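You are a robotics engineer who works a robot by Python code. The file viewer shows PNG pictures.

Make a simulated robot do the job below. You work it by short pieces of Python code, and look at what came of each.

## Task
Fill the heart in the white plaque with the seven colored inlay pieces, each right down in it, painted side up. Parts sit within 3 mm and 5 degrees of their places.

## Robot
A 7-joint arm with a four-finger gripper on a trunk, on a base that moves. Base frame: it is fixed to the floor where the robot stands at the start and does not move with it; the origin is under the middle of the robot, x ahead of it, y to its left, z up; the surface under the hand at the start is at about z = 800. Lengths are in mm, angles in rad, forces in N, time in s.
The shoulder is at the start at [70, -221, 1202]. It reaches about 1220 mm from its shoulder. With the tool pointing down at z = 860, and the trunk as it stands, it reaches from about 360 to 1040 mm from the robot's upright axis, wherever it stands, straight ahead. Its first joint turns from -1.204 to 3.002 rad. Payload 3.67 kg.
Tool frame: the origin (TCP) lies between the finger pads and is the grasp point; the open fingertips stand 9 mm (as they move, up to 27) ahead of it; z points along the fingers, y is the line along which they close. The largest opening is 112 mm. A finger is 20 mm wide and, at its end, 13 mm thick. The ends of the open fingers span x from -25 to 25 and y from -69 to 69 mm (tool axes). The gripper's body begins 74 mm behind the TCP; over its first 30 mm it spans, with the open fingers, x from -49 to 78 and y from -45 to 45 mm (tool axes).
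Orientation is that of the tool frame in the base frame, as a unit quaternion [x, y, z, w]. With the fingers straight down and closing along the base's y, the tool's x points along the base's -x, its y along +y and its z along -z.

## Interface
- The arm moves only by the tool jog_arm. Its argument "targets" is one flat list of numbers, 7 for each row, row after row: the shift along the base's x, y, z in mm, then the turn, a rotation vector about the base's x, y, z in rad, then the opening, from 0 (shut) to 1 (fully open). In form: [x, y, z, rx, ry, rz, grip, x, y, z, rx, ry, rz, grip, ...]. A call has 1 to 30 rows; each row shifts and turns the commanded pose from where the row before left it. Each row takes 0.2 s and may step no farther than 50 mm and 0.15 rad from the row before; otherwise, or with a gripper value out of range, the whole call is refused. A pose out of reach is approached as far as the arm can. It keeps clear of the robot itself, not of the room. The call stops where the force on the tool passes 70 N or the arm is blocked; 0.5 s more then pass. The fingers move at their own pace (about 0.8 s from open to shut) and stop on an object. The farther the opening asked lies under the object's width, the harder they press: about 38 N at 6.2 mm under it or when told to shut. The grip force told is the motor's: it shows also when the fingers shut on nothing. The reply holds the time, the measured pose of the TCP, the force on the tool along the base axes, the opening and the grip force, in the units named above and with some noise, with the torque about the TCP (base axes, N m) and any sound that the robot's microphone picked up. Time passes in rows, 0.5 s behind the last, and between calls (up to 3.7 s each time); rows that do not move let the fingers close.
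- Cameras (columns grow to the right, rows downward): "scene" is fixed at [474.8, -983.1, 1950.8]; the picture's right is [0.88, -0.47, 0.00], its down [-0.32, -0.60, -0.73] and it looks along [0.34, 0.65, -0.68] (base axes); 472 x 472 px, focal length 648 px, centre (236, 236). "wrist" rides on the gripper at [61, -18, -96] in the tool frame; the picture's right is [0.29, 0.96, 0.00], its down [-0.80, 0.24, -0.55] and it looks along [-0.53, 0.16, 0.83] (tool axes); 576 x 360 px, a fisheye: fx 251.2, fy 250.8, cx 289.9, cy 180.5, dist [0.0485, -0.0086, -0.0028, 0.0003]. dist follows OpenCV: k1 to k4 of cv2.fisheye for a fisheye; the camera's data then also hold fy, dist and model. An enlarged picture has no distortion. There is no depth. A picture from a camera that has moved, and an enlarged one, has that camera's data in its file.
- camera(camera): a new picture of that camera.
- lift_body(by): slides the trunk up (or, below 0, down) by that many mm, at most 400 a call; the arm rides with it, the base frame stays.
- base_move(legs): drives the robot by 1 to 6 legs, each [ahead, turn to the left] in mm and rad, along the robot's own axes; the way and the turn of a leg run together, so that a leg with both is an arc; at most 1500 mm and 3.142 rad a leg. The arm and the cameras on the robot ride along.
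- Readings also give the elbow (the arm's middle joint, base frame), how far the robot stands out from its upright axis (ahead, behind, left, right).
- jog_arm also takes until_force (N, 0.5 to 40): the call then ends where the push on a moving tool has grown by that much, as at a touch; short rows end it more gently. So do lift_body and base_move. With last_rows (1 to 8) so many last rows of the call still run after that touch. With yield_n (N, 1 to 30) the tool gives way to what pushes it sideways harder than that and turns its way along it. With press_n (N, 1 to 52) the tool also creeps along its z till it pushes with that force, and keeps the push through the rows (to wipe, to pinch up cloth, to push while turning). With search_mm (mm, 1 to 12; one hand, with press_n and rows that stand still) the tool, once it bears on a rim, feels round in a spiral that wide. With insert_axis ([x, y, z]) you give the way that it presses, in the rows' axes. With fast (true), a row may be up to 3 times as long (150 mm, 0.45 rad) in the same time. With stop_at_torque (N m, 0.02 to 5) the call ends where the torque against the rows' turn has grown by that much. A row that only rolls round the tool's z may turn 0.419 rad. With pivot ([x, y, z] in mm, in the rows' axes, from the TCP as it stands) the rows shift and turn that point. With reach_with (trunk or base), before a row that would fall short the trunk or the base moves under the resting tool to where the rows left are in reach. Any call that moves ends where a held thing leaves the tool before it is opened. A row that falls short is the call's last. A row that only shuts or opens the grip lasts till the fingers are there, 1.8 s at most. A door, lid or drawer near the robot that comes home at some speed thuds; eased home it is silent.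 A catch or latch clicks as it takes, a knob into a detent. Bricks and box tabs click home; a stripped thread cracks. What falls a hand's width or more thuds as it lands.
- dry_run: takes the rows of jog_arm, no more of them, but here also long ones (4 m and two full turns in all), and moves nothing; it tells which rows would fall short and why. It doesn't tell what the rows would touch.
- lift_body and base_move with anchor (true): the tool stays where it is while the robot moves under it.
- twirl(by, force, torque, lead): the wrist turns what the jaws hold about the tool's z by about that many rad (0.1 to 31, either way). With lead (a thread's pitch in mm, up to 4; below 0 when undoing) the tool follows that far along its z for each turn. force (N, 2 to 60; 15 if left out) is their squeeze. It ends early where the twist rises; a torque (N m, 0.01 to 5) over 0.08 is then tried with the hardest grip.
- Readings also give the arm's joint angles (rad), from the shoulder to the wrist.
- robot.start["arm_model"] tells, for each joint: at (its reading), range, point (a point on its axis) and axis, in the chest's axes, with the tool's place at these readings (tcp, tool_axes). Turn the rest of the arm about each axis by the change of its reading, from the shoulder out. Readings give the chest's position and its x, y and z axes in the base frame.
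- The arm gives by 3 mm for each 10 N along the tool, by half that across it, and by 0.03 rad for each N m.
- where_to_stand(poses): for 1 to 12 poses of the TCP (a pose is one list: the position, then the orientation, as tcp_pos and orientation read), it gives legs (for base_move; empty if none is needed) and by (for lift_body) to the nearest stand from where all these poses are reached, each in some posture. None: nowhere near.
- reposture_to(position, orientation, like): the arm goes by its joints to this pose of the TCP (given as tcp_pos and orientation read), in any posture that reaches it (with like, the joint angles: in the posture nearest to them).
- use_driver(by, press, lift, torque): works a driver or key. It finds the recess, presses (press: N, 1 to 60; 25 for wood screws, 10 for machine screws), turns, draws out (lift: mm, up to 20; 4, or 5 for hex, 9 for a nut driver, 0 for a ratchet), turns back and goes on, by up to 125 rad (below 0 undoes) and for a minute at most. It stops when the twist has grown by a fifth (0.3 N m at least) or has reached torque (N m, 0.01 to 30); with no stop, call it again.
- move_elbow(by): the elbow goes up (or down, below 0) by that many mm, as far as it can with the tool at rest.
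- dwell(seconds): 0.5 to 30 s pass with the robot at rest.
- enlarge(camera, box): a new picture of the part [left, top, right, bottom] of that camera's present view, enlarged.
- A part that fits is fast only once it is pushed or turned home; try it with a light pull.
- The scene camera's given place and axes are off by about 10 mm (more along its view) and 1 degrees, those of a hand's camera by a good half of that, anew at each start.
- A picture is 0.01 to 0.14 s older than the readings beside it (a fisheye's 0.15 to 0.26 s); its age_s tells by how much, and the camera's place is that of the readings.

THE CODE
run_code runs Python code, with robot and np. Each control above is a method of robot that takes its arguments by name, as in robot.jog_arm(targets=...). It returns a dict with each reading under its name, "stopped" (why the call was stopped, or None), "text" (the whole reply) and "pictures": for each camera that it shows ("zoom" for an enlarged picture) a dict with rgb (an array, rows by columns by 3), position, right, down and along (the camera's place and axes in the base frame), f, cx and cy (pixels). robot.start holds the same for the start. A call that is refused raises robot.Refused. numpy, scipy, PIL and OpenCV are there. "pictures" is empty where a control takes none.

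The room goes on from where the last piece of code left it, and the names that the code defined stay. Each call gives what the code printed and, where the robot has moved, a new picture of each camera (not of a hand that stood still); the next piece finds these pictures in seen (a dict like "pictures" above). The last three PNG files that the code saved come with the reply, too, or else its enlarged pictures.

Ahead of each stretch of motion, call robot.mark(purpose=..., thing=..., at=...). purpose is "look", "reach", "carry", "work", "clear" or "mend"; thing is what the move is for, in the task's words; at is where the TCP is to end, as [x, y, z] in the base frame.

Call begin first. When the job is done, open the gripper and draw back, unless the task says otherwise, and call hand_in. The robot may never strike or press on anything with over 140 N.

Request:
begin()

```text
The code runs in /workdir/runs/start0.
clock: 0.0
tcp_pos: [639.5, 142.6, 1050.0]
orientation: [0.0, 1.0, 0.0, 0.001]
contact_force: [0.8, -0.4, -1.4]
torque: [0.01, 0.01, 0.01]
finger_gap: 111.9
grip_force: 0.0
joint angles: [2.115, 0.185, 1.091, 1.803, 2.056, 1.138, -1.765]
elbow: [522.8, -284.7, 1453.1]
trunk travel left (down, up): [-650.0, 190.0]
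robot x, y, heading: [-4.0, -1.4, 0.002]
stands out: [691.0, 280.0, 300.0, 365.0]
chest position: [-0.4, 0.6, 1202.4]
chest axes: [[1.0, 0.0, -0.0002], [0.0, 1.0, 0.0002], [0.0002, -0.0002, 1.0]]
at 0 s; pictures: scene, wrist
```

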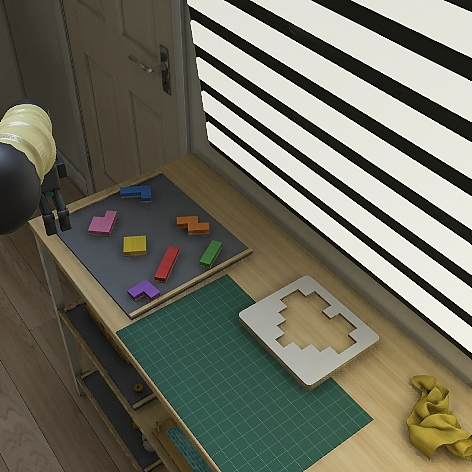

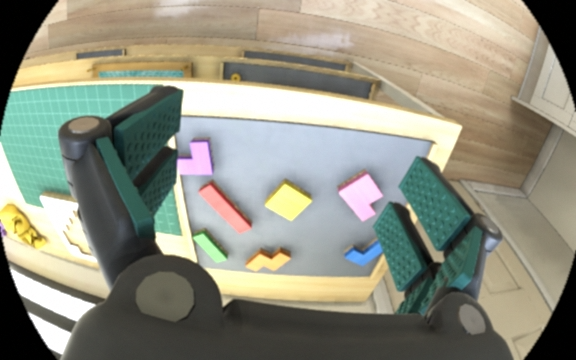

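```python
import cv2
from PIL import Image
print(robot.start.keys())
for k,p in robot.start['pictures'].items():
    print(k,{a:(b if a!='rgb' else b.shape) for a,b in p.items()})
print(robot.start['arm_model'])
z1=robot.enlarge(camera='scene',box=[230,260,390,400])
z2=robot.enlarge(camera='scene',box=[70,160,250,320])
for z in (z1,z2):
    p=z['pictures']['zoom']; print({a:(b if a!='rgb' else b.shape) for a,b in p.items()})
print(z1['text'])
```

```text
dict_keys(['stopped', 'text', 'clock', 'tcp_pos', 'orientation', 'contact_force', 'torque', 'finger_gap', 'grip_force', 'joint angles', 'elbow', 'trunk travel left (down, up)', 'robot x, y, heading', 'stands out', 'chest position', 'chest axes', 'pictures', 'arm_model'])
scene {'position': array([ 474.8, -983.1, 1950.8]), 'right': array([ 0.8832, -0.469 ,  0.    ]), 'down': array([-0.3204, -0.6033, -0.7304]), 'along': array([ 0.3426,  0.645 , -0.6831]), 'f': 648.4, 'cx': 236.0, 'cy': 236.0, 'age_s': 0.024, 'rgb': (472, 472, 3)}
wrist {'position': array([ 578.3,  123.9, 1145.5]), 'right': array([-0.2876,  0.9578,  0.0013]), 'down': array([0.7968, 0.2385, 0.5552]), 'along': array([ 0.5314,  0.1607, -0.8317]), 'f': 251.2, 'cx': 289.9, 'cy': 180.5, 'fy': 250.8, 'dist': array([ 0.0485, -0.0086, -0.0028,  0.0003]), 'model': 'fisheye', 'age_s': 0.163, 'rgb': (360, 576, 3)}
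{'at': [2.11586, 0.18553, 1.09101, 1.80258, 2.056, 1.13813, -1.7647], 'range': [[-1.15192, 2.96706], [-0.40143, 2.56563], [-2.56563, 2.56563], [0.03491, 2.51327], [-2.86234, 2.86234], [-2.00713, 2.00713], [-3.00197, 3.00197]], 'point': [[69.8, -135.9, 0.1], [69.8, -221.3, 0.1], [200.9, -250.0, 79.7], [520.6, -285.2, 253.9], [580.7, -147.6, 205.1], [638.2, 143.2, 68.4], [638.3, 143.2, 13.4]], 'axis': [[0.0, -1.0, 0.0002], [0.5186, -0.0002, -0.855], [0.8404, -0.1843, 0.5097], [-0.3873, 0.4538, 0.8026], [0.176, 0.8909, -0.4188], [-0.9812, 0.1931, -0.0016], [0.0017, 0.0003, -1.0]], 'slides': [False, False, False, False, False, False, False], 'tcp': [638.6, 143.2, -153.1], 'tool_axes': [[-1.0, 0.0004, -0.0017], [0.0004, 1.0, 0.0003], [0.0017, 0.0003, -1.0]]}
{'position': array([ 474.8, -983.1, 1950.8]), 'right': array([ 0.8832, -0.469 ,  0.    ]), 'down': array([-0.3204, -0.6033, -0.7304]), 'along': array([ 0.3426,  0.645 , -0.6831]), 'f': 1912.8, 'cx': 17.7, 'cy': -41.3, 'age_s': 0.024, 'rgb': (472, 472, 3)}
{'position': array([ 474.8, -983.1, 1950.8]), 'right': array([ 0.8832, -0.469 ,  0.    ]), 'down': array([-0.3204, -0.6033, -0.7304]), 'along': array([ 0.3426,  0.645 , -0.6831]), 'f': 1700.3, 'cx': 435.3, 'cy': 225.5, 'age_s': 0.024, 'rgb': (472, 472, 3)}
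2.95 times; it has an f, cx and cy of its own
at 0 s; pictures: 002_zoom.png, 003_zoom.png
```

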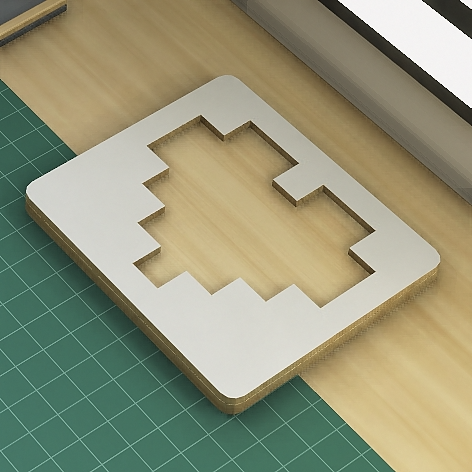

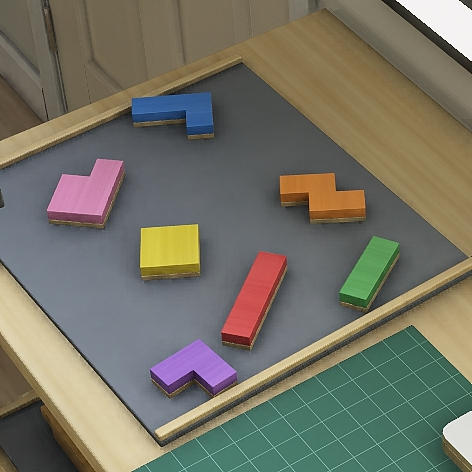

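```python
import os, pickle
from scipy.spatial.transform import Rotation as Rot
def ray(p,u,v):
    u=np.asarray(u,float);v=np.asarray(v,float)
    if p.get('model')=='fisheye':
        K=np.array([[p['f'],0,p['cx']],[0,p['fy'],p['cy']],[0,0,1]])
        x=(u-p['cx'])/p['f']; y=(v-p['cy'])/p['fy']
        td=np.hypot(x,y); th=td.copy(); k=p['dist']
        for i in range(20):
            th=td/(1+k[0]*th**2+k[1]*th**4+k[2]*th**6+k[3]*th**8)
        s=np.sin(th)/np.maximum(td,1e-9)
        d=(x*s)[...,None]*p['right']+(y*s)[...,None]*p['down']+np.cos(th)[...,None]*p['along']
    else:
        x=(u-p['cx'])/p['f']; y=(v-p['cy'])/p.get('fy',p['f'])
        d=x[...,None]*p['right']+y[...,None]*p['down']+p['along']
    return d/np.linalg.norm(d,axis=-1,keepdims=True)
def onz(p,u,v,z):
    d=ray(p,u,v); t=(z-p['position'][2])/d[...,2]
    return p['position']+d*t[...,None]
def proj(p,P):
    P=np.asarray(P,float)-p['position']
    x=P@p['right'];y=P@p['down'];z=P@p['along']
    if p.get('model')=='fisheye':
        r=np.hypot(x,y);th=np.arctan2(r,z);k=p['dist']
        td=th*(1+k[0]*th**2+k[1]*th**4+k[2]*th**6+k[3]*th**8)
        s=td/np.maximum(r,1e-9)
        return np.stack([p['cx']+p['f']*x*s,p['cy']+p['fy']*y*s],-1)
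    return np.stack([p['cx']+p['f']*x/z,p['cy']+p.get('fy',p['f'])*y/z],-1)
def rect(p,xr,yr,z,s=2):
    # top view: image up=+x, image left=+y
    xs=xr[1]-(np.arange(int((xr[1]-xr[0])*s))+.5)/s
    ys=yr[1]-(np.arange(int((yr[1]-yr[0])*s))+.5)/s
    X,Y=np.meshgrid(xs,ys,indexing='ij')
    uv=proj(p,np.stack([X,Y,np.full_like(X,z)],-1)).astype(np.float32)
    return cv2.remap(np.ascontiguousarray(p['rgb']),uv[...,0],uv[...,1],cv2.INTER_CUBIC)
def grid(im,xr,yr,s,step=50):
    im=im.copy()
    for x in range(int(np.ceil(xr[0]/step)*step),int(xr[1])+1,step):
        r=int((xr[1]-x)*s); cv2.line(im,(0,r),(12,r),(255,0,0),1); cv2.putText(im,str(x),(14,r+4),0,.4,(255,0,0),1)
    for y in range(int(np.ceil(yr[0]/step)*step),int(yr[1])+1,step):
        c=int((yr[1]-y)*s); cv2.line(im,(c,0),(c,12),(255,0,0),1); cv2.putText(im,str(y),(c-14,24),0,.4,(255,0,0),1)
    return im
def save(n,im): Image.fromarray(im).save(n)
S0=robot.start['pictures']['scene'];W0=robot.start['pictures']['wrist']
Zp=z1['pictures']['zoom'];Zt=z2['pictures']['zoom']
print(onz(S0,310,330,815),onz(S0,150,240,815))
xr=(500,1000);yr=(-450,450)
save('a.png',grid(rect(S0,xr,yr,815,1.2),xr,yr,1.2))
xr=(500,950);yr=(-50,400)
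save('b.png',grid(rect(Zt,xr,yr,815,2),xr,yr,2))
save('c.png',grid(rect(W0,xr,yr,815,2),xr,yr,2))
```

```text
[1046.23279829 -257.54046749  815.        ] [843.94992088 178.92722784 815.        ]
at 0 s; pictures: a.png, b.png, c.png
```

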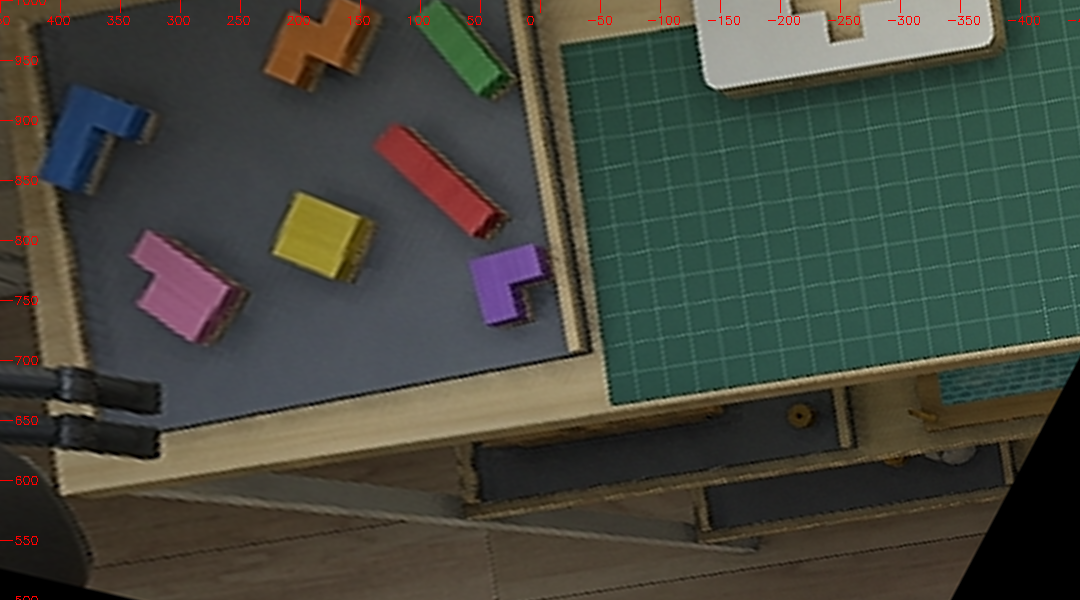

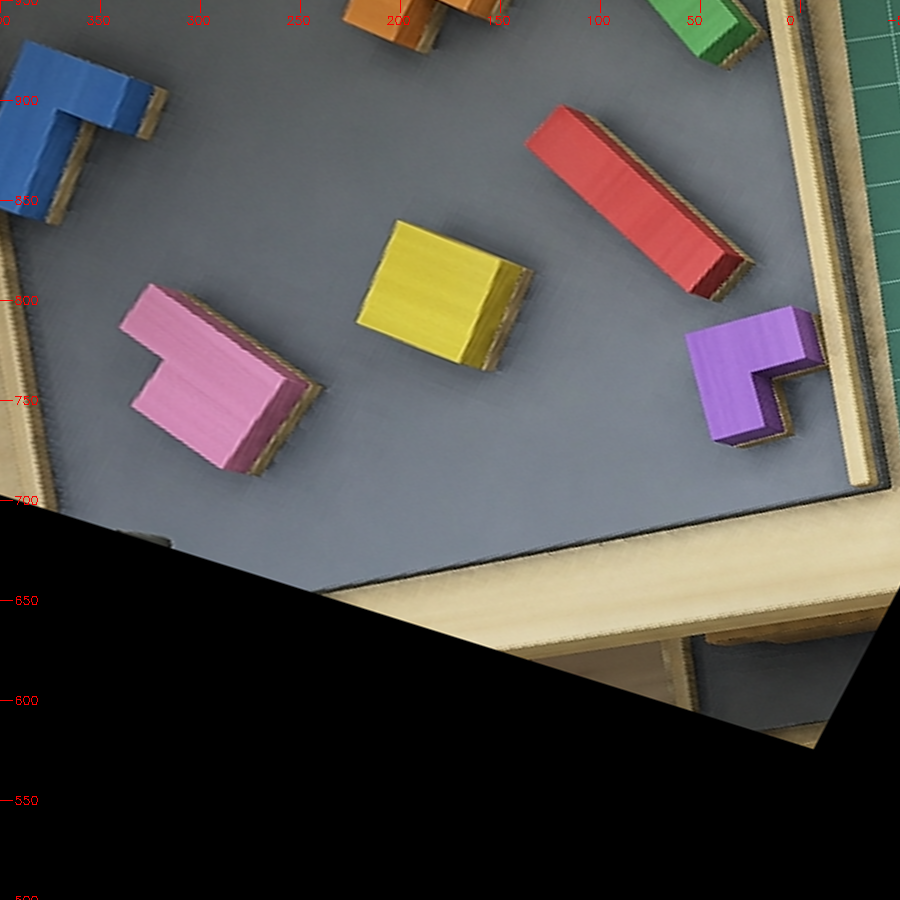

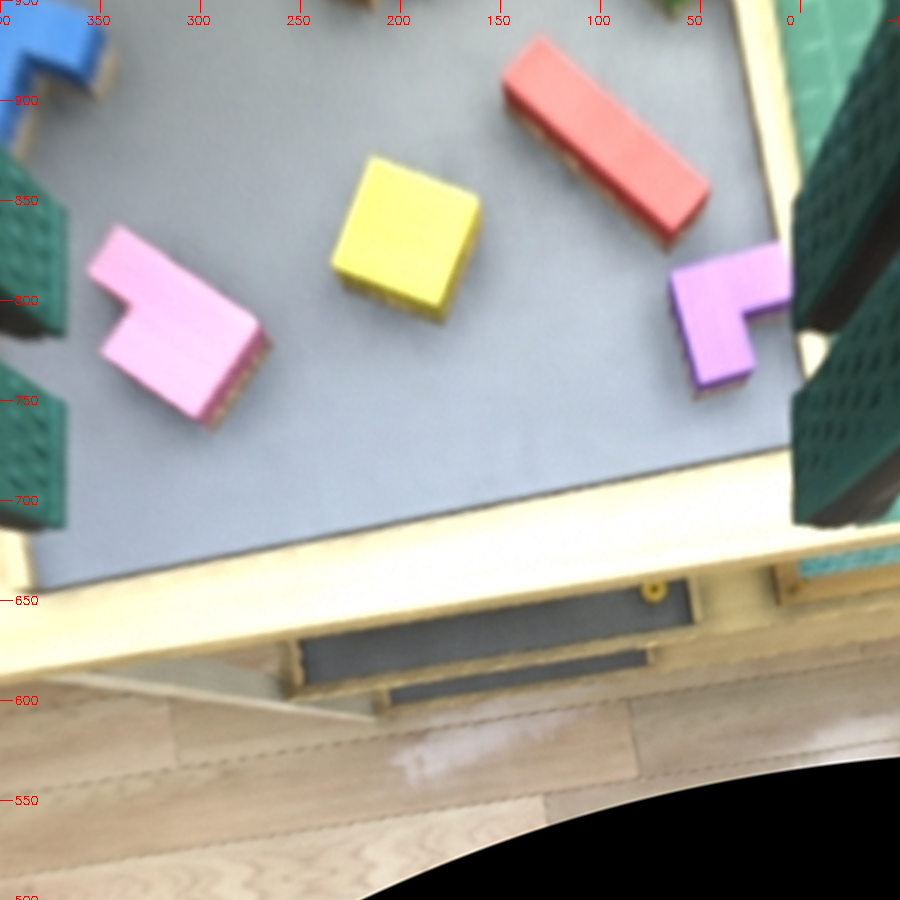

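```python
def zoom(cam,box):
    return robot.enlarge(camera=cam,box=[int(b) for b in box])['pictures']['zoom']
ZP=[zoom('scene',b) for b in ([270,283,360,373],[232,290,312,370],[270,270,350,350],[305,295,385,375],[270,315,350,395])]
xr=(900,1180);yr=(-410,-110)
save('a.png',grid(rect(Zp,xr,yr,820,3),xr,yr,3))
save('b.png',cv2.resize(ZP[0]['rgb'],None,fx=2,fy=2,interpolation=cv2.INTER_CUBIC))
save('c.png',cv2.resize(ZP[4]['rgb'],None,fx=2,fy=2,interpolation=cv2.INTER_CUBIC))
```

```text
at 0 s; pictures: a.png, b.png, c.png
```

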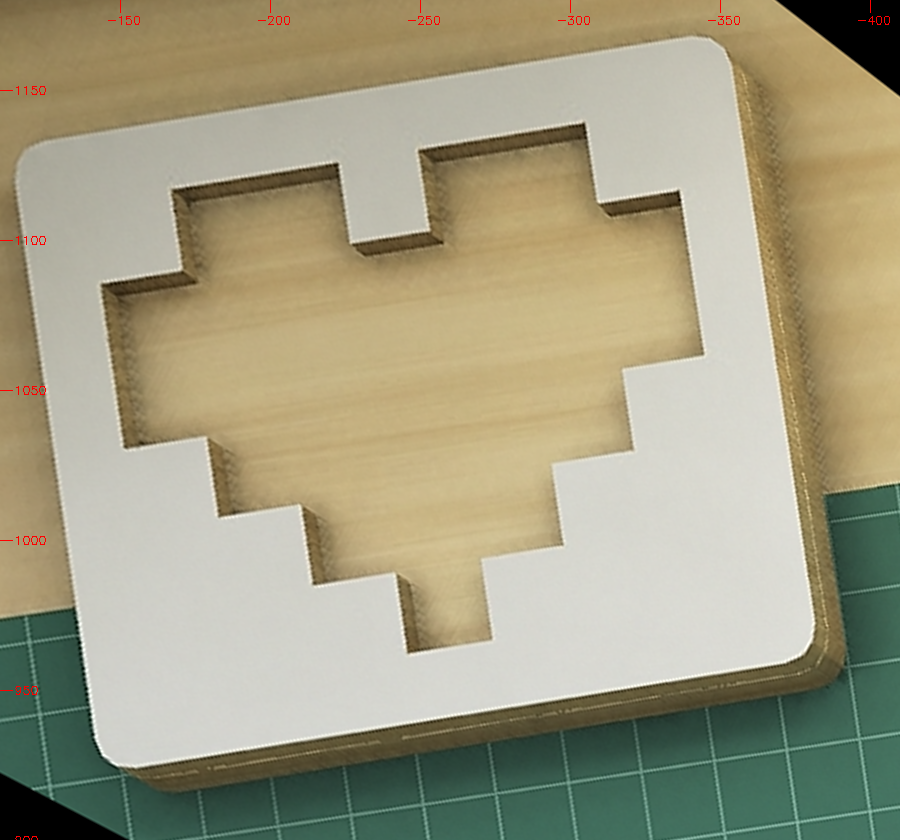

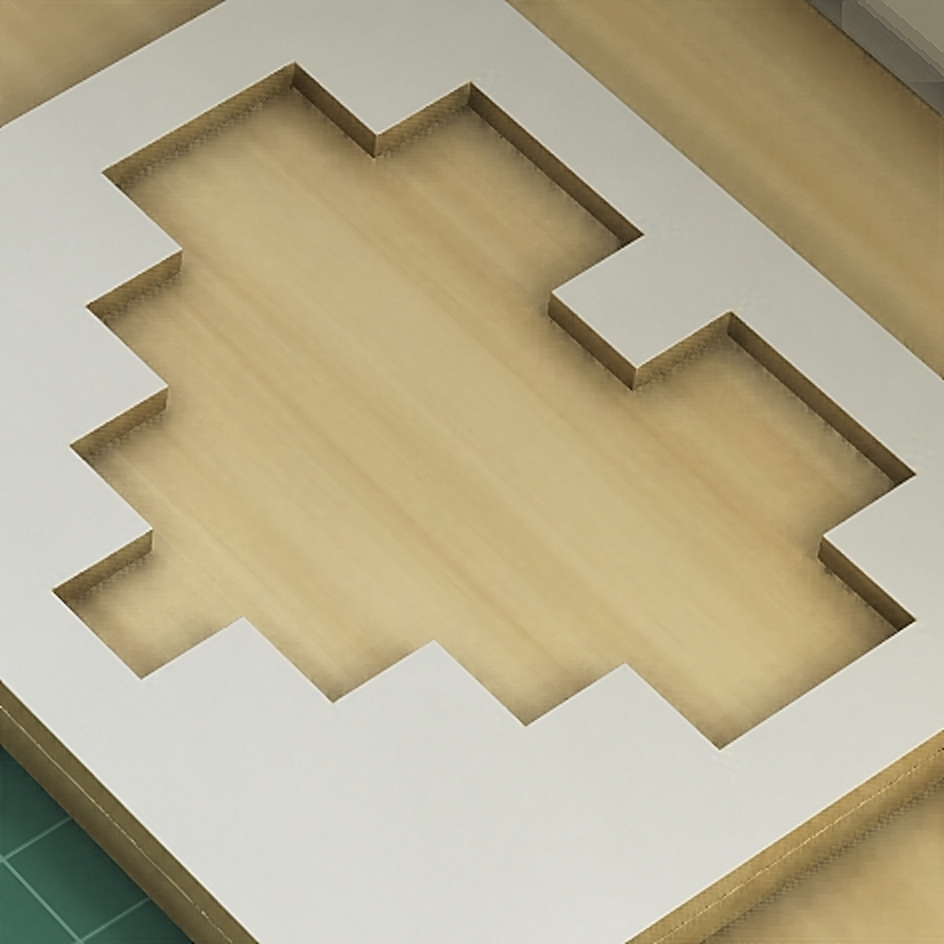

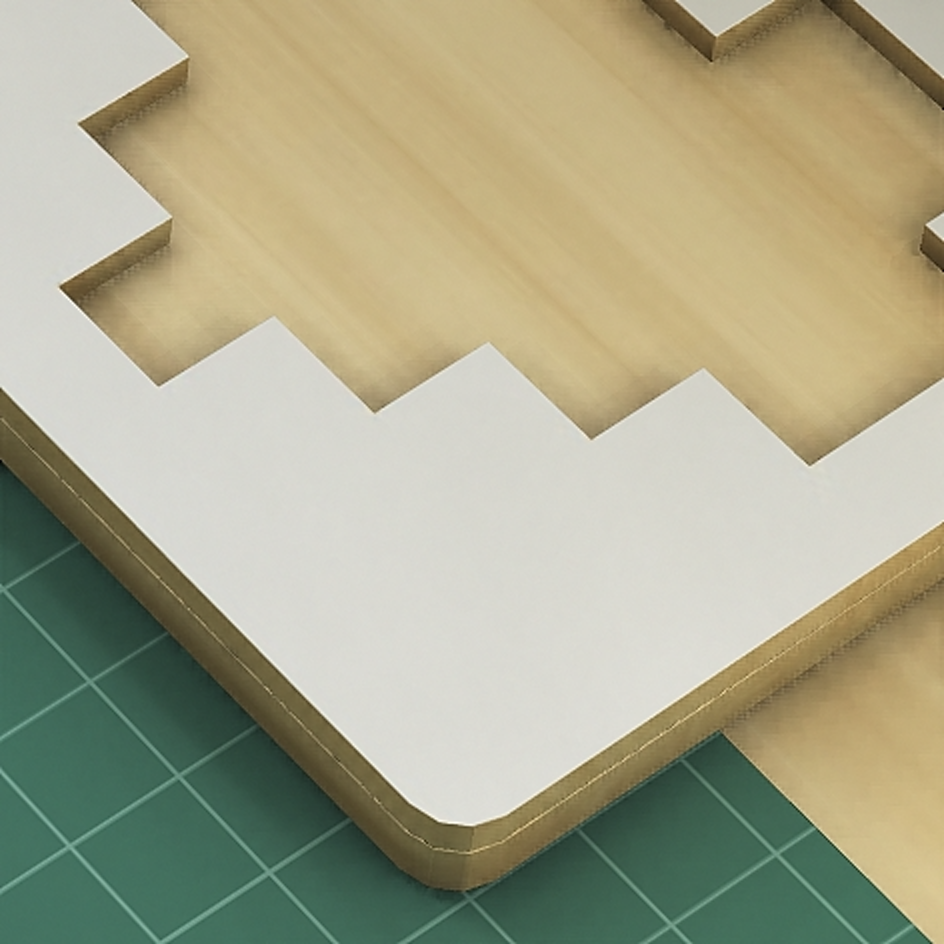

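```python
cent={'blue':(136,194),'pink':(102,224),'yellow':(135,246),'orange':(193,226),'red':(167,264),'green':(211,253),'purple':(143,290)}
ZC={}
for k,(u,v) in cent.items():
    ZC[k]=zoom('scene',[u-39,v-39,u+39,v+39])
def crop(k): return cv2.resize(ZC[k]['rgb'][96:376,96:376],None,fx=2,fy=2,interpolation=cv2.INTER_CUBIC)
ks=list(cent)
save('a.png',np.vstack([np.hstack([crop(k) for k in ks[:2]]),np.hstack([crop(k) for k in ks[2:4]])]))
save('b.png',np.vstack([np.hstack([crop(k) for k in ks[4:6]]),np.hstack([crop(ks[6]),crop(ks[6])*0])]))
ZW=zoom('wrist',[170,110,400,290])
print({a:(b if a!='rgb' else b.shape) for a,b in ZW.items()})
save('c.png',cv2.resize(ZW['rgb'],None,fx=2,fy=2,interpolation=cv2.INTER_CUBIC))
```

```text
{'position': array([ 578.3,  123.9, 1145.5]), 'right': array([-0.2876,  0.9578,  0.0013]), 'down': array([0.7968, 0.2385, 0.5552]), 'along': array([ 0.5314,  0.1607, -0.8317]), 'f': 555.2, 'cx': 301.9, 'cy': 235.5, 'age_s': 0.163, 'rgb': (576, 576, 3)}
at 0 s; pictures: a.png, b.png, c.png
```

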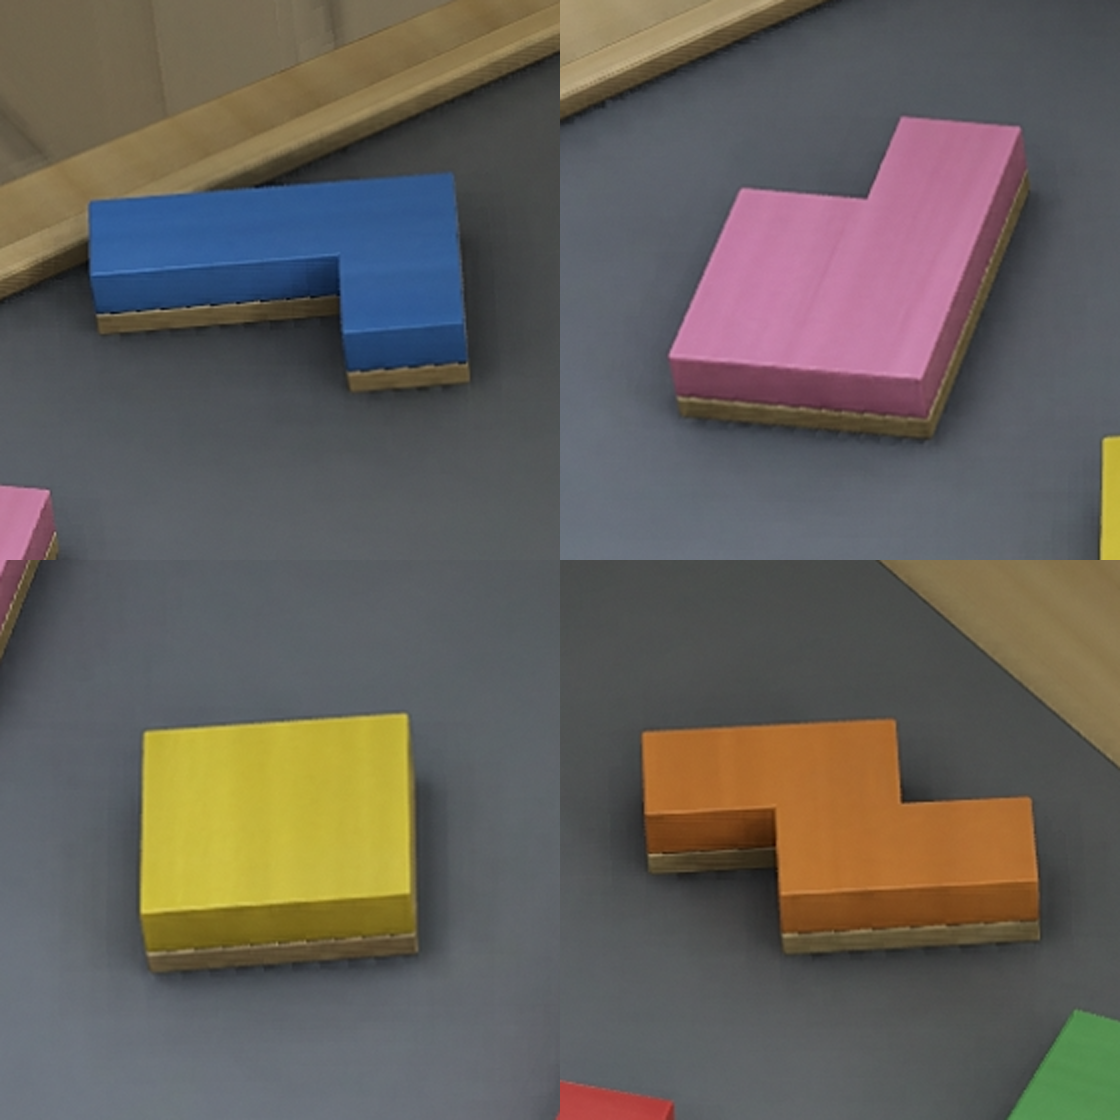

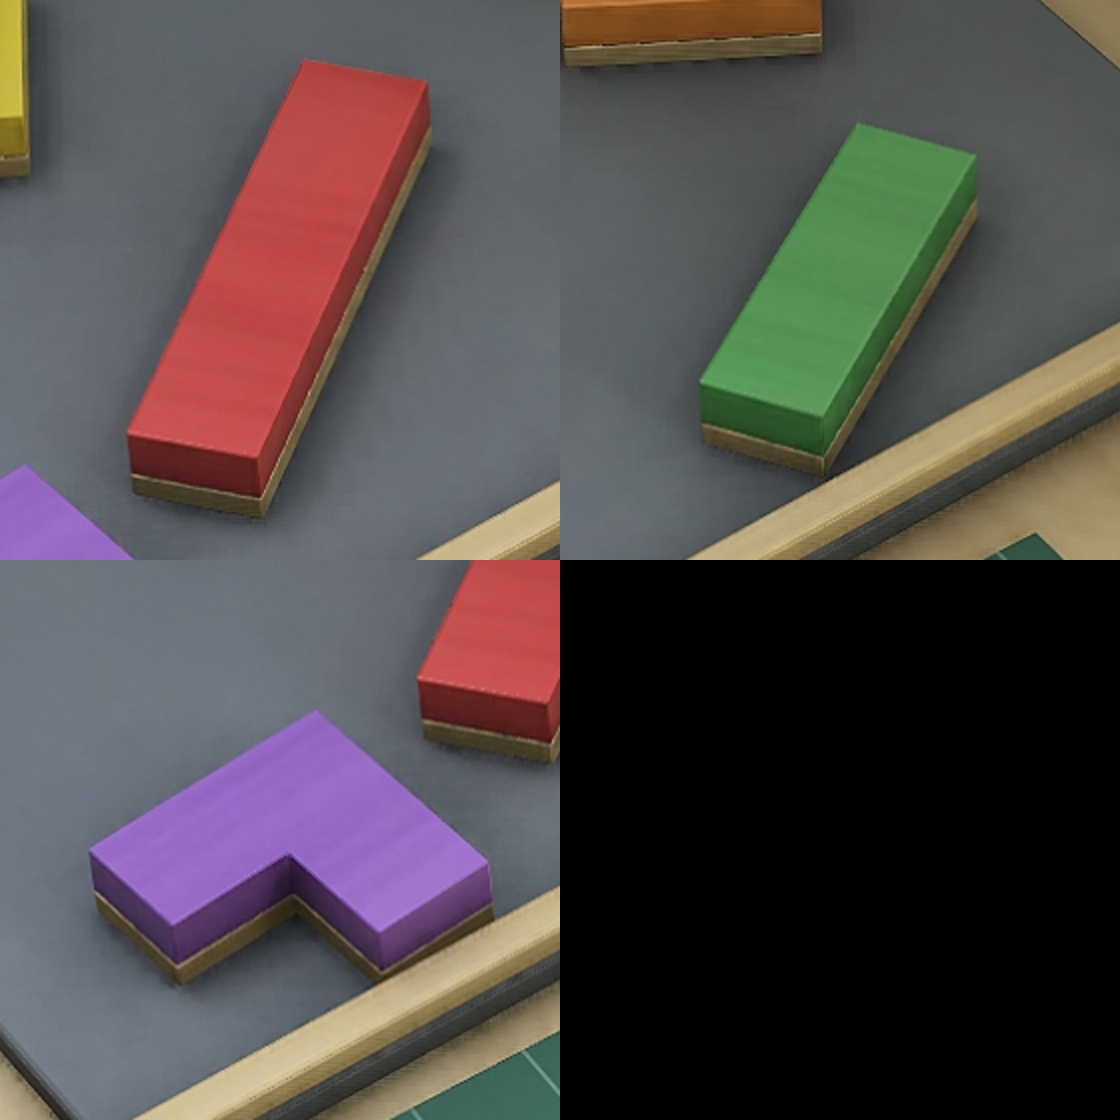

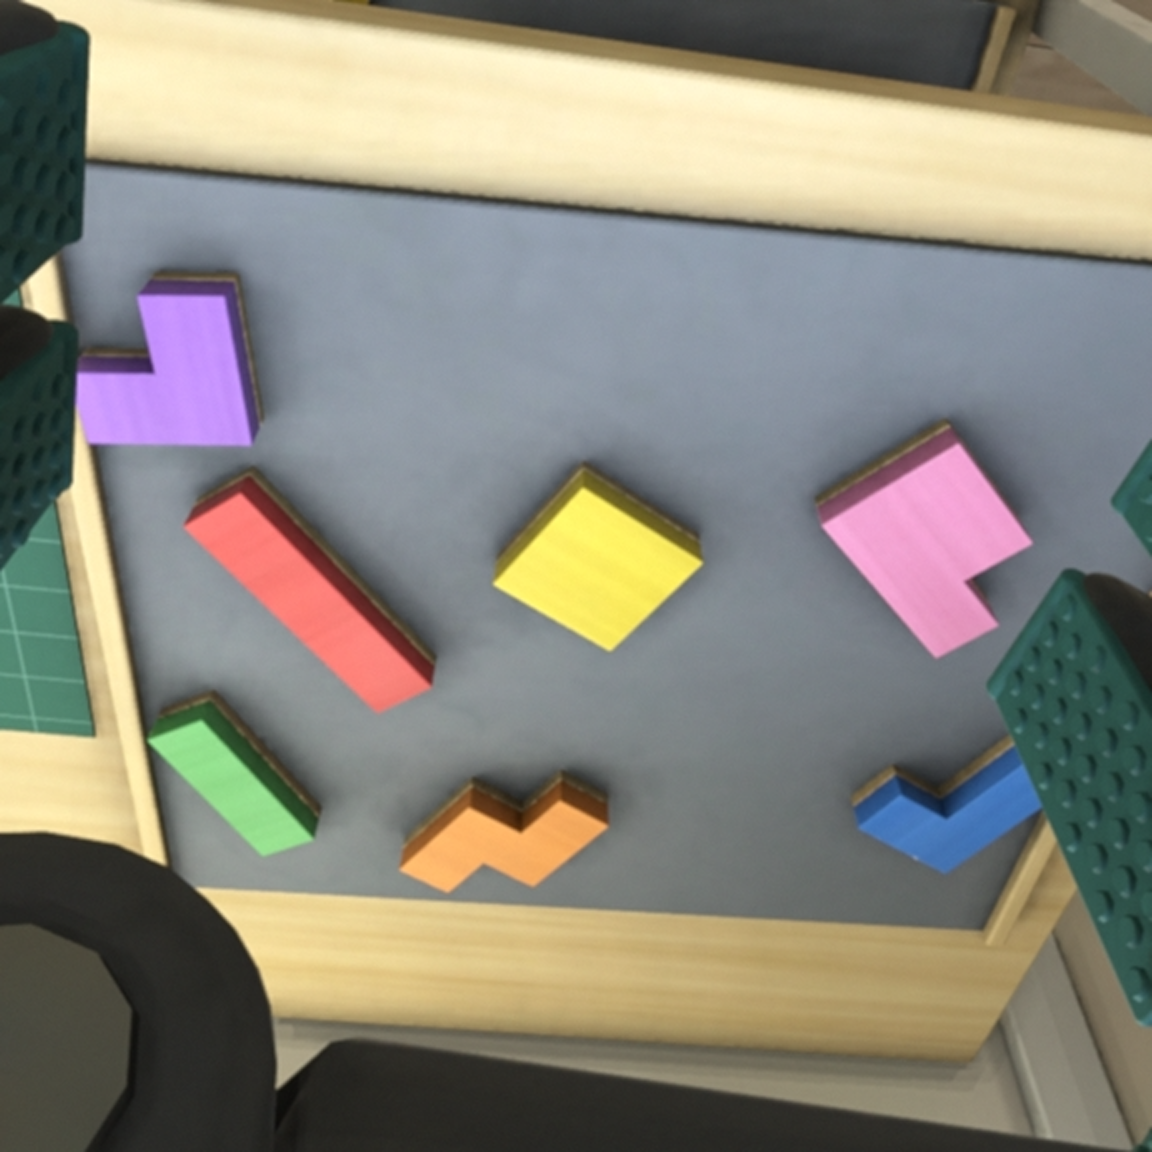

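```python
from scipy.optimize import least_squares
from scipy.ndimage import map_coordinates, gaussian_filter
# shapes: cells (i,j): i along local X (right in top view), j along local Y (up in top view)
def cells_from(rows):
    return [(c,-r) for r,row in enumerate(rows) for c,ch in enumerate(row) if ch=='X']
SH={'pink':cells_from(['XXX','.XX']),'blue':cells_from(['XX','X.','X.']),'orange':cells_from(['XX.','.XX']),
    'yellow':cells_from(['XX','XX']),'red':cells_from(['XXXX']),'green':cells_from(['XXX']),'purple':cells_from(['XX','X.']),
    'heart':cells_from(['.XX.XX.','XXXXXXX','XXXXXXX','.XXXXX.','..XXX..','...X...'])}
def outline(cells):
    E={}
    s=set(cells)
    for (i,j) in cells:
        if (i,j-1) not in s: E[(i-.5,j-.5)]=(i+.5,j-.5)
        if (i+1,j) not in s: E[(i+.5,j-.5)]=(i+.5,j+.5)
        if (i,j+1) not in s: E[(i+.5,j+.5)]=(i-.5,j+.5)
        if (i-1,j) not in s: E[(i-.5,j+.5)]=(i-.5,j-.5)
    st=min(E);P=[st];c=E[st]
    while c!=st: P.append(c);c=E[c]
    P=np.array(P);keep=[]
    for k in range(len(P)):
        a=P[k]-P[k-1];b=P[(k+1)%len(P)]-P[k]
        if abs(a[0]*b[1]-a[1]*b[0])>0: keep.append(k)
    P=P[keep];N=[]
    for k in range(len(P)):
        a=P[k]-P[k-1];b=P[(k+1)%len(P)]-P[k];a=a/np.abs(a).sum();b=b/np.abs(b).sum()
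        N.append(np.array([a[1],-a[0]])+np.array([b[1],-b[0]]))
    return P,np.array(N)
CEN={k:np.mean(v,0) for k,v in SH.items()};CEN['heart']=np.array([3.,-2.])
OUT={k:outline(v) for k,v in SH.items()}
def R2(t): return np.array([[np.cos(t),-np.sin(t)],[np.sin(t),np.cos(t)]])
def lpoly(k,cell,off):
    P,N=OUT[k]; return (P-CEN[k])*cell+N*off
def poly(k,pose,cell,off,z):
    Q=lpoly(k,cell,off)@R2(pose[2]).T+pose[:2]
    return np.c_[Q,np.full(len(Q),z)]
clicks={'blue':[(90,202),(452,174),(463,322),(344,332),(339,256),(92,276)],
'pink':[(342,117),(460,127),(360,378),(110,356),(182,188),(307,198)],
'yellow':[(144,172),(408,153),(409,333),(141,353)],
'orange':[(83,172),(336,159),(340,243),(471,237),(476,321),(219,334),(216,248),(86,254)],
'red':[(303,59),(428,82),(258,458),(128,432)],'green':[(297,123),(416,156),(263,417),(140,380)],
'purple':[(316,150),(488,300),(382,370),(289,293),(174,364),(89,290)]}
def fit0(k,W):
    W=W[::-1,:2]; best=None
    L=lpoly(k,27.5,0)
    for s in range(len(W)):
        w=np.roll(W,s,0); a=L-L.mean(0); b=w-w.mean(0)
        t=np.arctan2((a[:,0]*b[:,1]-a[:,1]*b[:,0]).sum(),(a*b).sum())
        e=np.abs(a@R2(t).T-b).max()
        if best is None or e<best[0]: best=(e,np.r_[w.mean(0)-R2(t)@L.mean(0),t],s)
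    return best
pose0={}
for k,c in clicks.items():
    c=np.array(c)/2+96
    e,p_,s=fit0(k,onz(ZC[k],c[:,0],c[:,1],828)); pose0[k]=p_; print(k,e.round(1),p_.round(3))
hc=np.array([(295,62),(376,135),(471,82),(644,234),(551,292),(637,368),(731,311),(916,474),(821,539),(916,621),(721,749),(626,663),(527,725),(436,640),(333,702),(244,617),(142,679),(52,591),(153,529),(70,445),(167,387),(86,305),(182,250),(102,172)])/2
e,p_,s=fit0('heart',onz(ZP[0],hc[:,0],hc[:,1],820));pose0['heart']=p_;print(e,p_)
wcl={'yellow':[(588,485),(704,563),(610,651),(493,584)],'red':[(247,487),(434,685),(379,713),(185,524)],'pink':[(958,444),(1032,543),(966,582),(998,625),(936,659),(823,523)],
'green':[(208,715),(315,838),(263,856),(149,741)]}
for k,c in wcl.items():
    c=np.array(c)/2
    for z in (820,828,836):
        e,p_,s=fit0(k,onz(ZW,c[:,0],c[:,1],z)); print(k,z,e.round(1),p_.round(3))
# puzzle
def rots(c):
    out=[]
    for q in range(4):
        out.append((q,c)); c=[(-j,i) for i,j in c]
    return out
H=set(SH['heart']);pl={}
for k in cent:
    L=[];seen_=set()
    for q,c in rots(SH[k]):
        for h in H:
            d=(h[0]-c[0][0],h[1]-c[0][1]); s=frozenset((i+d[0],j+d[1]) for i,j in c)
            if s<=H and s not in seen_: seen_.add(s);L.append((q,s))
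    pl[k]=L
sols=[]
def rec(free,left,cur):
    if not left: sols.append(dict(cur));return
    m=min(free)
    for k in left:
        for q,s in pl[k]:
            if m in s and s<=free:
                cur[k]=(q,s);rec(free-s,[x for x in left if x!=k],cur);del cur[k]
rec(frozenset(H),list(cent),{})
print(len(sols))
let={'pink':'P','blue':'B','orange':'O','yellow':'Y','red':'R','green':'G','purple':'V'}
def show(s):
    g=[['.']*7 for _ in range(6)]
    for k,(q,c) in s.items():
        for i,j in c: g[-j][i]=let[k]
    return [''.join(r) for r in g]
for a in range(0,len(sols),10):
    print('   '.join('%-7d'%n for n in range(a,min(a+10,len(sols)))))
    for r in range(6): print('   '.join(show(s)[r] for s in sols[a:a+10]))
```

```text
blue 1.0 [886.405 363.358  -1.923]
pink 0.8 [758.122 285.082  -2.188]
yellow 0.5 [ 8.00663e+02  1.71304e+02 -3.80000e-01]
orange 0.6 [ 9.62060e+02  1.72507e+02 -4.11000e-01]
red 0.7 [846.938  74.601  -2.305]
green 0.9 [9.56427e+02 5.52150e+01 7.08000e-01]
purple 1.0 [763.927  17.494  -1.305]
2.0830981952735 [1059.84656281 -246.75826464   -1.41735556]
yellow 820 1.6 [830.917 198.197   2.761]
yellow 828 0.8 [ 8.24709e+02  1.96371e+02 -3.80000e-01]
yellow 836 1.2 [818.5   194.545   2.761]
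red 820 2.5 [8.7869e+02 9.9519e+01 8.4000e-01]
red 828 1.3 [871.308 100.118  -2.302]
red 836 1.3 [863.925 100.717  -2.302]
pink 820 1.3 [786.172 314.174  -2.179]
pink 828 0.8 [780.977 309.255  -2.179]
pink 836 1.7 [775.782 304.337  -2.179]
green 820 3.2 [9.92477e+02 8.13000e+01 7.14000e-01]
green 828 2.1 [9.82297e+02 8.23470e+01 7.14000e-01]
green 836 2.5 [972.118  83.394  -2.428]
1
0      
.PP.YY.
BPPPYYO
BBBRGOO
.VVRGO.
..VRG..
...R...
at 0 s; pictures: none, as the robot has not moved
```

```python
SOL=sols[0];print({k:v[0] for k,v in SOL.items()})
for i in range(5):
    r=robot.camera(camera='wrist');p=r['pictures']['wrist']
    print(r.keys() if i==0 else '',p['position'],p['right'],p['along'],r.get('tcp_pos'))
g=zoom('scene',[10,140,110,240])
save('a.png',cv2.resize(g['rgb'],None,fx=2,fy=2,interpolation=cv2.INTER_CUBIC))
gl=zoom('wrist',[40,70,240,270]);gr=zoom('wrist',[340,130,540,330])
save('b.png',np.hstack([gl['rgb'],gr['rgb']]))
```

```text
{'blue': 1, 'purple': 3, 'pink': 2, 'red': 1, 'green': 1, 'yellow': 0, 'orange': 1}
dict_keys(['stopped', 'text', 'taken', 'pictures']) [ 578.3  123.9 1145.5] [-0.2876  0.9578  0.0013] [ 0.5314  0.1607 -0.8317] None
 [ 578.3  123.9 1145.5] [-0.2876  0.9578  0.0013] [ 0.5314  0.1607 -0.8317] None
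 [ 578.3  123.9 1145.5] [-0.2876  0.9578  0.0013] [ 0.5314  0.1607 -0.8317] None
 [ 578.3  123.9 1145.5] [-0.2876  0.9578  0.0013] [ 0.5314  0.1607 -0.8317] None
 [ 578.3  123.9 1145.5] [-0.2876  0.9578  0.0013] [ 0.5314  0.1607 -0.8317] None
at 0 s; pictures: a.png, b.png
```

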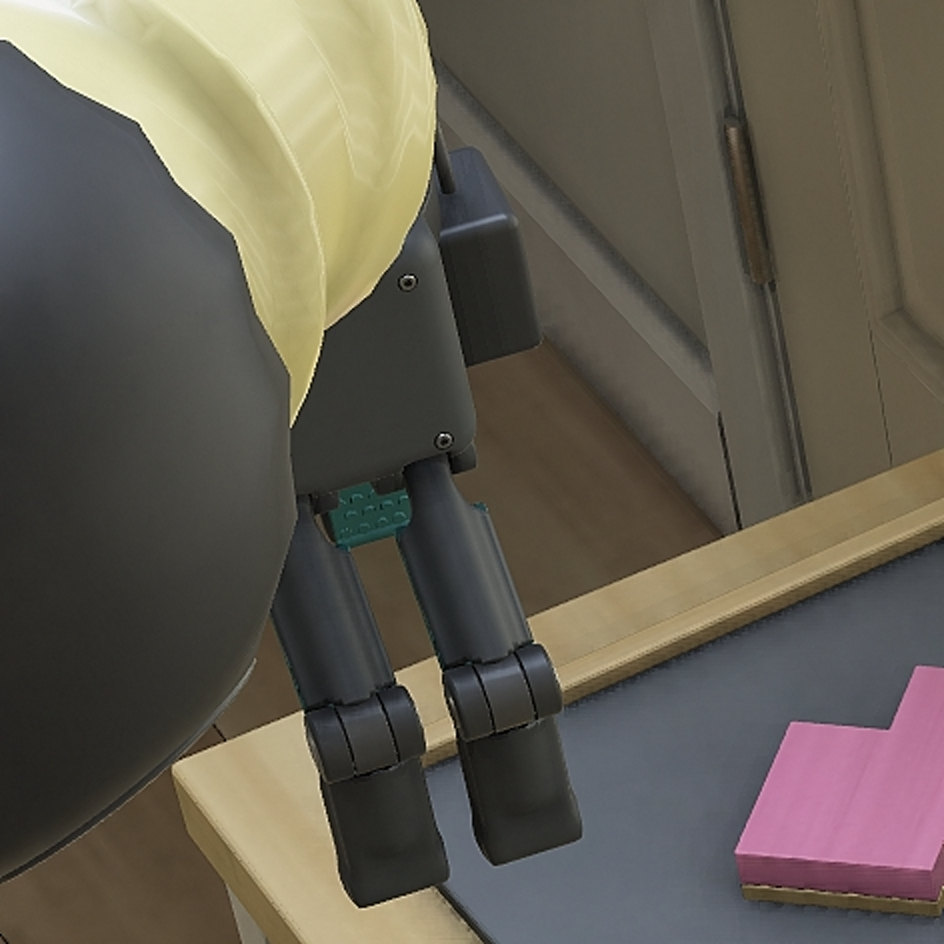

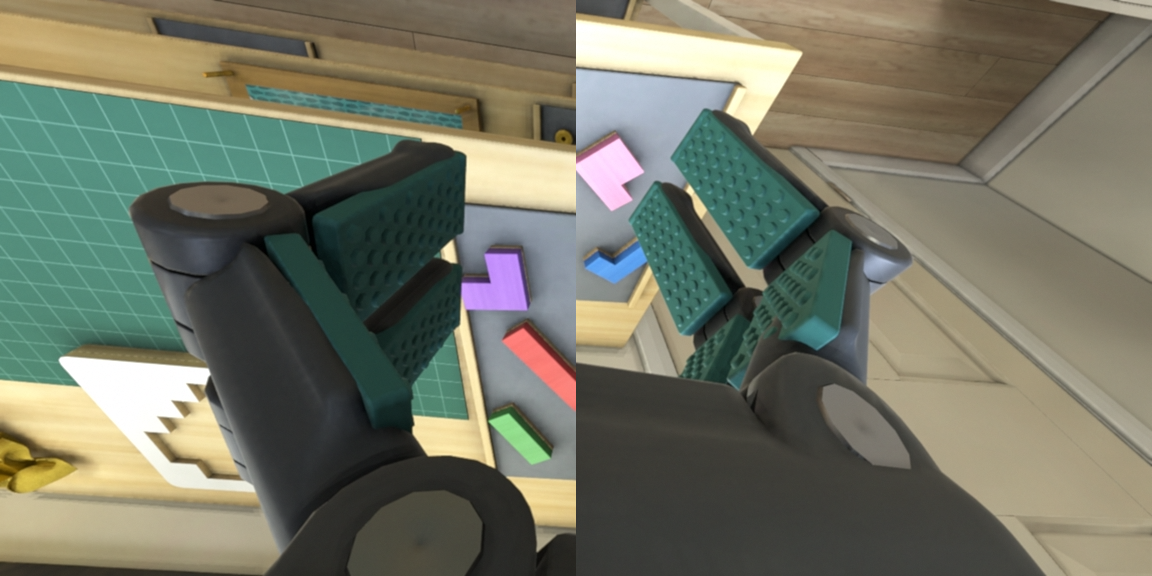

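```python
def adj(p,d):
    # d: dt(3, camera axes), dr(3, camera axes)
    A=np.c_[p['right'],p['down'],p['along']]
    U,_,Vt=np.linalg.svd(A);A=U@Vt
    B=A@Rot.from_rotvec(d[3:6]).as_matrix()
    q=dict(p);q['position']=p['position']+A@d[:3];q['right'],q['down'],q['along']=B.T
    return q
def smooth(p):
    if '_s' not in p: p['_s']=gaussian_filter(p['rgb'].astype(np.float32),(0.8,0.8,0))
    return p['_s']
def find_edge(p,cam,A,B,w=5,step=2.0,marg=2.0,minG=3.0):
    # A,B 3D end points; returns uv points on the image edge
    im=smooth(p);L=np.linalg.norm(B-A)
    ts=np.arange(marg,L-marg+1e-6,step)/L
    if len(ts)==0: return np.zeros((0,2))
    P=A+ts[:,None]*(B-A)
    if ((P-cam['position'])@cam['along']).min()<10: return np.zeros((0,2))
    uv=proj(cam,P);a,b=proj(cam,A),proj(cam,B);t=(b-a)/np.linalg.norm(b-a);n=np.array([-t[1],t[0]])
    hs=min(3.0,np.linalg.norm(b-a)/L*step/2)
    o=np.arange(-w-2,w+2.01,.25);tt=np.linspace(-hs,hs,5)
    G=uv[:,None,None,:]+o[None,:,None,None]*n+tt[None,None,:,None]*t
    h,wd=im.shape[:2]
    ok=(G[...,0].min((1,2))>1)&(G[...,0].max((1,2))<wd-1)&(G[...,1].min((1,2))>1)&(G[...,1].max((1,2))<h-1)
    pr=np.stack([map_coordinates(im[...,c],[G[...,1]-.5,G[...,0]-.5],order=1,mode='nearest').mean(2) for c in range(3)],-1)
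    g=np.linalg.norm(pr[:,4:]-pr[:,:-4],axis=-1);oo=o[2:-2];out=[]
    for i in range(len(uv)):
        if not ok[i]: continue
        m=np.abs(oo)<=w;gi=np.where(m,g[i]*(1-0.3*(oo/w)**2),0);j=gi.argmax()
        if g[i,j]<minG or abs(oo[j])>=w-.01: continue
        lo=j;hi=j;th=.6*g[i,j]
        while lo>0 and g[i,lo-1]>th: lo-=1
        while hi<len(oo)-1 and g[i,hi+1]>th: hi+=1
        ww=g[i,lo:hi+1]-th
        out.append(uv[i]+n*(ww*oo[lo:hi+1]).sum()/ww.sum())
    return np.array(out).reshape(-1,2)
def edge_res(cam,A,B,uv):
    a,b=proj(cam,A),proj(cam,B);t=(b-a)/np.linalg.norm(b-a)
    return (uv-a)@np.array([-t[1],t[0]])
def draw(p,cam,polys,pts=None,s=2):
    im=cv2.resize(p['rgb'],None,fx=s,fy=s,interpolation=cv2.INTER_CUBIC)
    for Q in polys:
        uv=proj(cam,Q)*s-.5
        cv2.polylines(im,[np.round(uv*16).astype(np.int32)],True,(255,255,255),1,cv2.LINE_AA,4)
    if pts is not None:
        for u in pts: cv2.circle(im,tuple(np.round((u*s-.5)*16).astype(int).tolist()),20,(255,0,0),-1,cv2.LINE_AA,4)
    return im
def fit_single(pics,k,pose,cell,off,z,ws=(6,3,2),free=('cell','off'),cams=None):
    x=np.r_[pose,cell,off,z];cams=cams or pics
    idx=[0,1,2]+[3+['cell','off','z'].index(f) for f in free]
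    for w in ws:
        Q=poly(k,x[:3],*x[3:]);ob=[]
        for p,c in zip(pics,cams):
            for e in range(len(Q)):
                uv=find_edge(p,c,Q[e],Q[(e+1)%len(Q)],w)
                if len(uv): ob.append((c,e,uv))
        def f(y):
            xx=x.copy();xx[idx]=y;Q=poly(k,xx[:3],*xx[3:])
            return np.concatenate([edge_res(c,Q[e],Q[(e+1)%len(Q)],uv) for c,e,uv in ob])
        r=least_squares(f,x[idx],loss='soft_l1',f_scale=.3);x[idx]=r.x
    return x,np.median(np.abs(r.fun)),len(r.fun),ob
np.set_printoptions(suppress=True,precision=3,linewidth=150)
for k in cent:
    x,e,n,ob=fit_single([ZC[k]],k,pose0[k],27.5,-.3,828,free=('cell','off') if k!='yellow' else ('off',));print(k,x,round(e,2),n)
    pose0[k]=x[:3]
x,e,n,ob=fit_single(ZP,'heart',pose0['heart'],27.5,.4,820);print(x,e,n);pose0['heart']=x[:3]
save('a.png',draw(ZP[0],ZP[0],[poly('heart',x[:3],*x[3:])],np.vstack([o[2] for o in ob if o[0] is ZP[0]])))
```

```text
blue [886.123 363.413  -1.926  27.911  -0.401 828.   ] 0.12 128
pink [757.912 285.206  -2.187  27.702  -0.312 828.   ] 0.24 128
yellow [800.643 171.335  -0.375  27.5    -0.017 828.   ] 0.22 104
orange [961.942 172.521  -0.403  27.842  -0.461 828.   ] 0.09 124
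red [846.696  74.707  -2.306  27.405  -0.157 828.   ] 0.06 130
green [956.242  55.245   0.709  27.337  -0.191 828.   ] 0.05 102
purple [763.519  17.37   -1.314  27.859  -0.543 828.   ] 0.23 100
[1059.776 -246.723   -1.413   27.815   -0.234  820.   ] 0.7960330085149574 980
at 0 s; pictures: a.png
```

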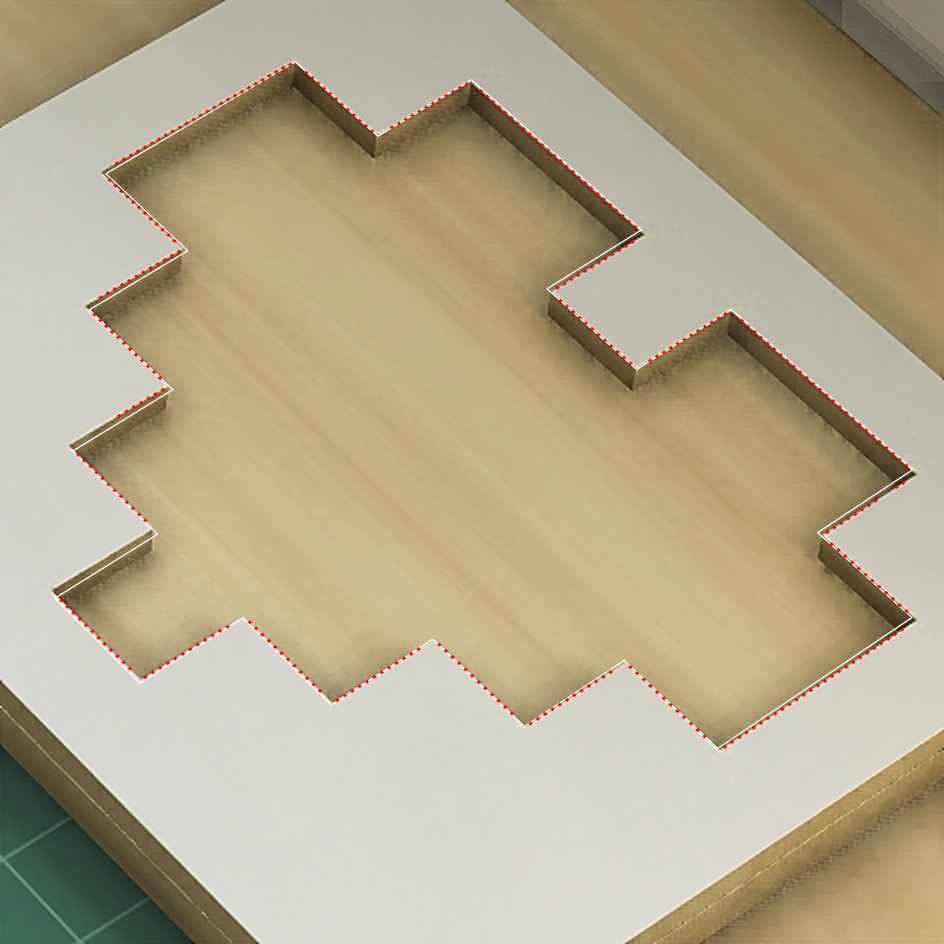

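```python
def wzoom(Wp,P,pad=1.25,mn=96):
    uv=proj(Wp,P);c=(uv.max(0)+uv.min(0))/2;h=max((uv.max(0)-uv.min(0)).max()*pad,mn)/2
    h=min(h,179)
    c=np.array([np.clip(c[0],h,576-h),np.clip(c[1],h,360-h)])
    return zoom('wrist',np.round([c[0]-h,c[1]-h,c[0]+h,c[1]+h]))
ZW0={}
for k in cent:
    ps=pose0[k]+np.array([24,25,0])
    ZW0[k]=wzoom(W0,poly(k,ps,27.5,0,828))
ims=[];posew={}
for k in cent:
    ps=pose0[k]+np.array([24.5,25.5,0])
    if k=='blue': ps+=np.array([0,-1,0])
    x,e,n,ob=fit_single([ZW0[k]],k,ps,27.7,-.3,828,ws=(20,10,5,3),free=('z',));print(k,x,x[:3]-pose0[k],round(e,2),n,ZW0[k]['f'])
    posew[k]=x
    ims.append(draw(ZW0[k],ZW0[k],[poly(k,x[:3],*x[3:])],np.vstack([o[2] for o in ob]),s=1))
save('a.png',np.vstack([np.hstack(ims[:2]),np.hstack(ims[2:4])]))
save('b.png',np.vstack([np.hstack(ims[4:6]),np.hstack([ims[6],ims[6]*0])]))
```

```text
blue [910.251 390.489  -1.912  27.7    -0.3   826.247] [24.128 27.076  0.014] 0.11 110 1239.7
pink [781.156 309.247  -2.175  27.7    -0.3   827.813] [23.244 24.042  0.012] 0.22 128 1352.3
yellow [824.492 195.703  -0.365  27.7    -0.3   828.837] [23.849 24.368  0.01 ] 0.19 104 1459.5
orange [987.374 199.732  -0.389  27.7    -0.3   827.879] [25.433 27.21   0.015] 0.23 124 1309.6
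red [871.818  99.402  -2.29   27.7    -0.3   829.218] [25.122 24.695  0.016] 0.18 132 1358.7
green [983.836  81.487   0.728  27.7    -0.3   827.756] [27.595 26.241  0.019] 0.13 104 1241.0
purple [788.631  40.29   -1.299  27.7    -0.3   829.329] [25.111 22.921  0.016] 0.11 97 1266.7
at 0 s; pictures: a.png, b.png
```

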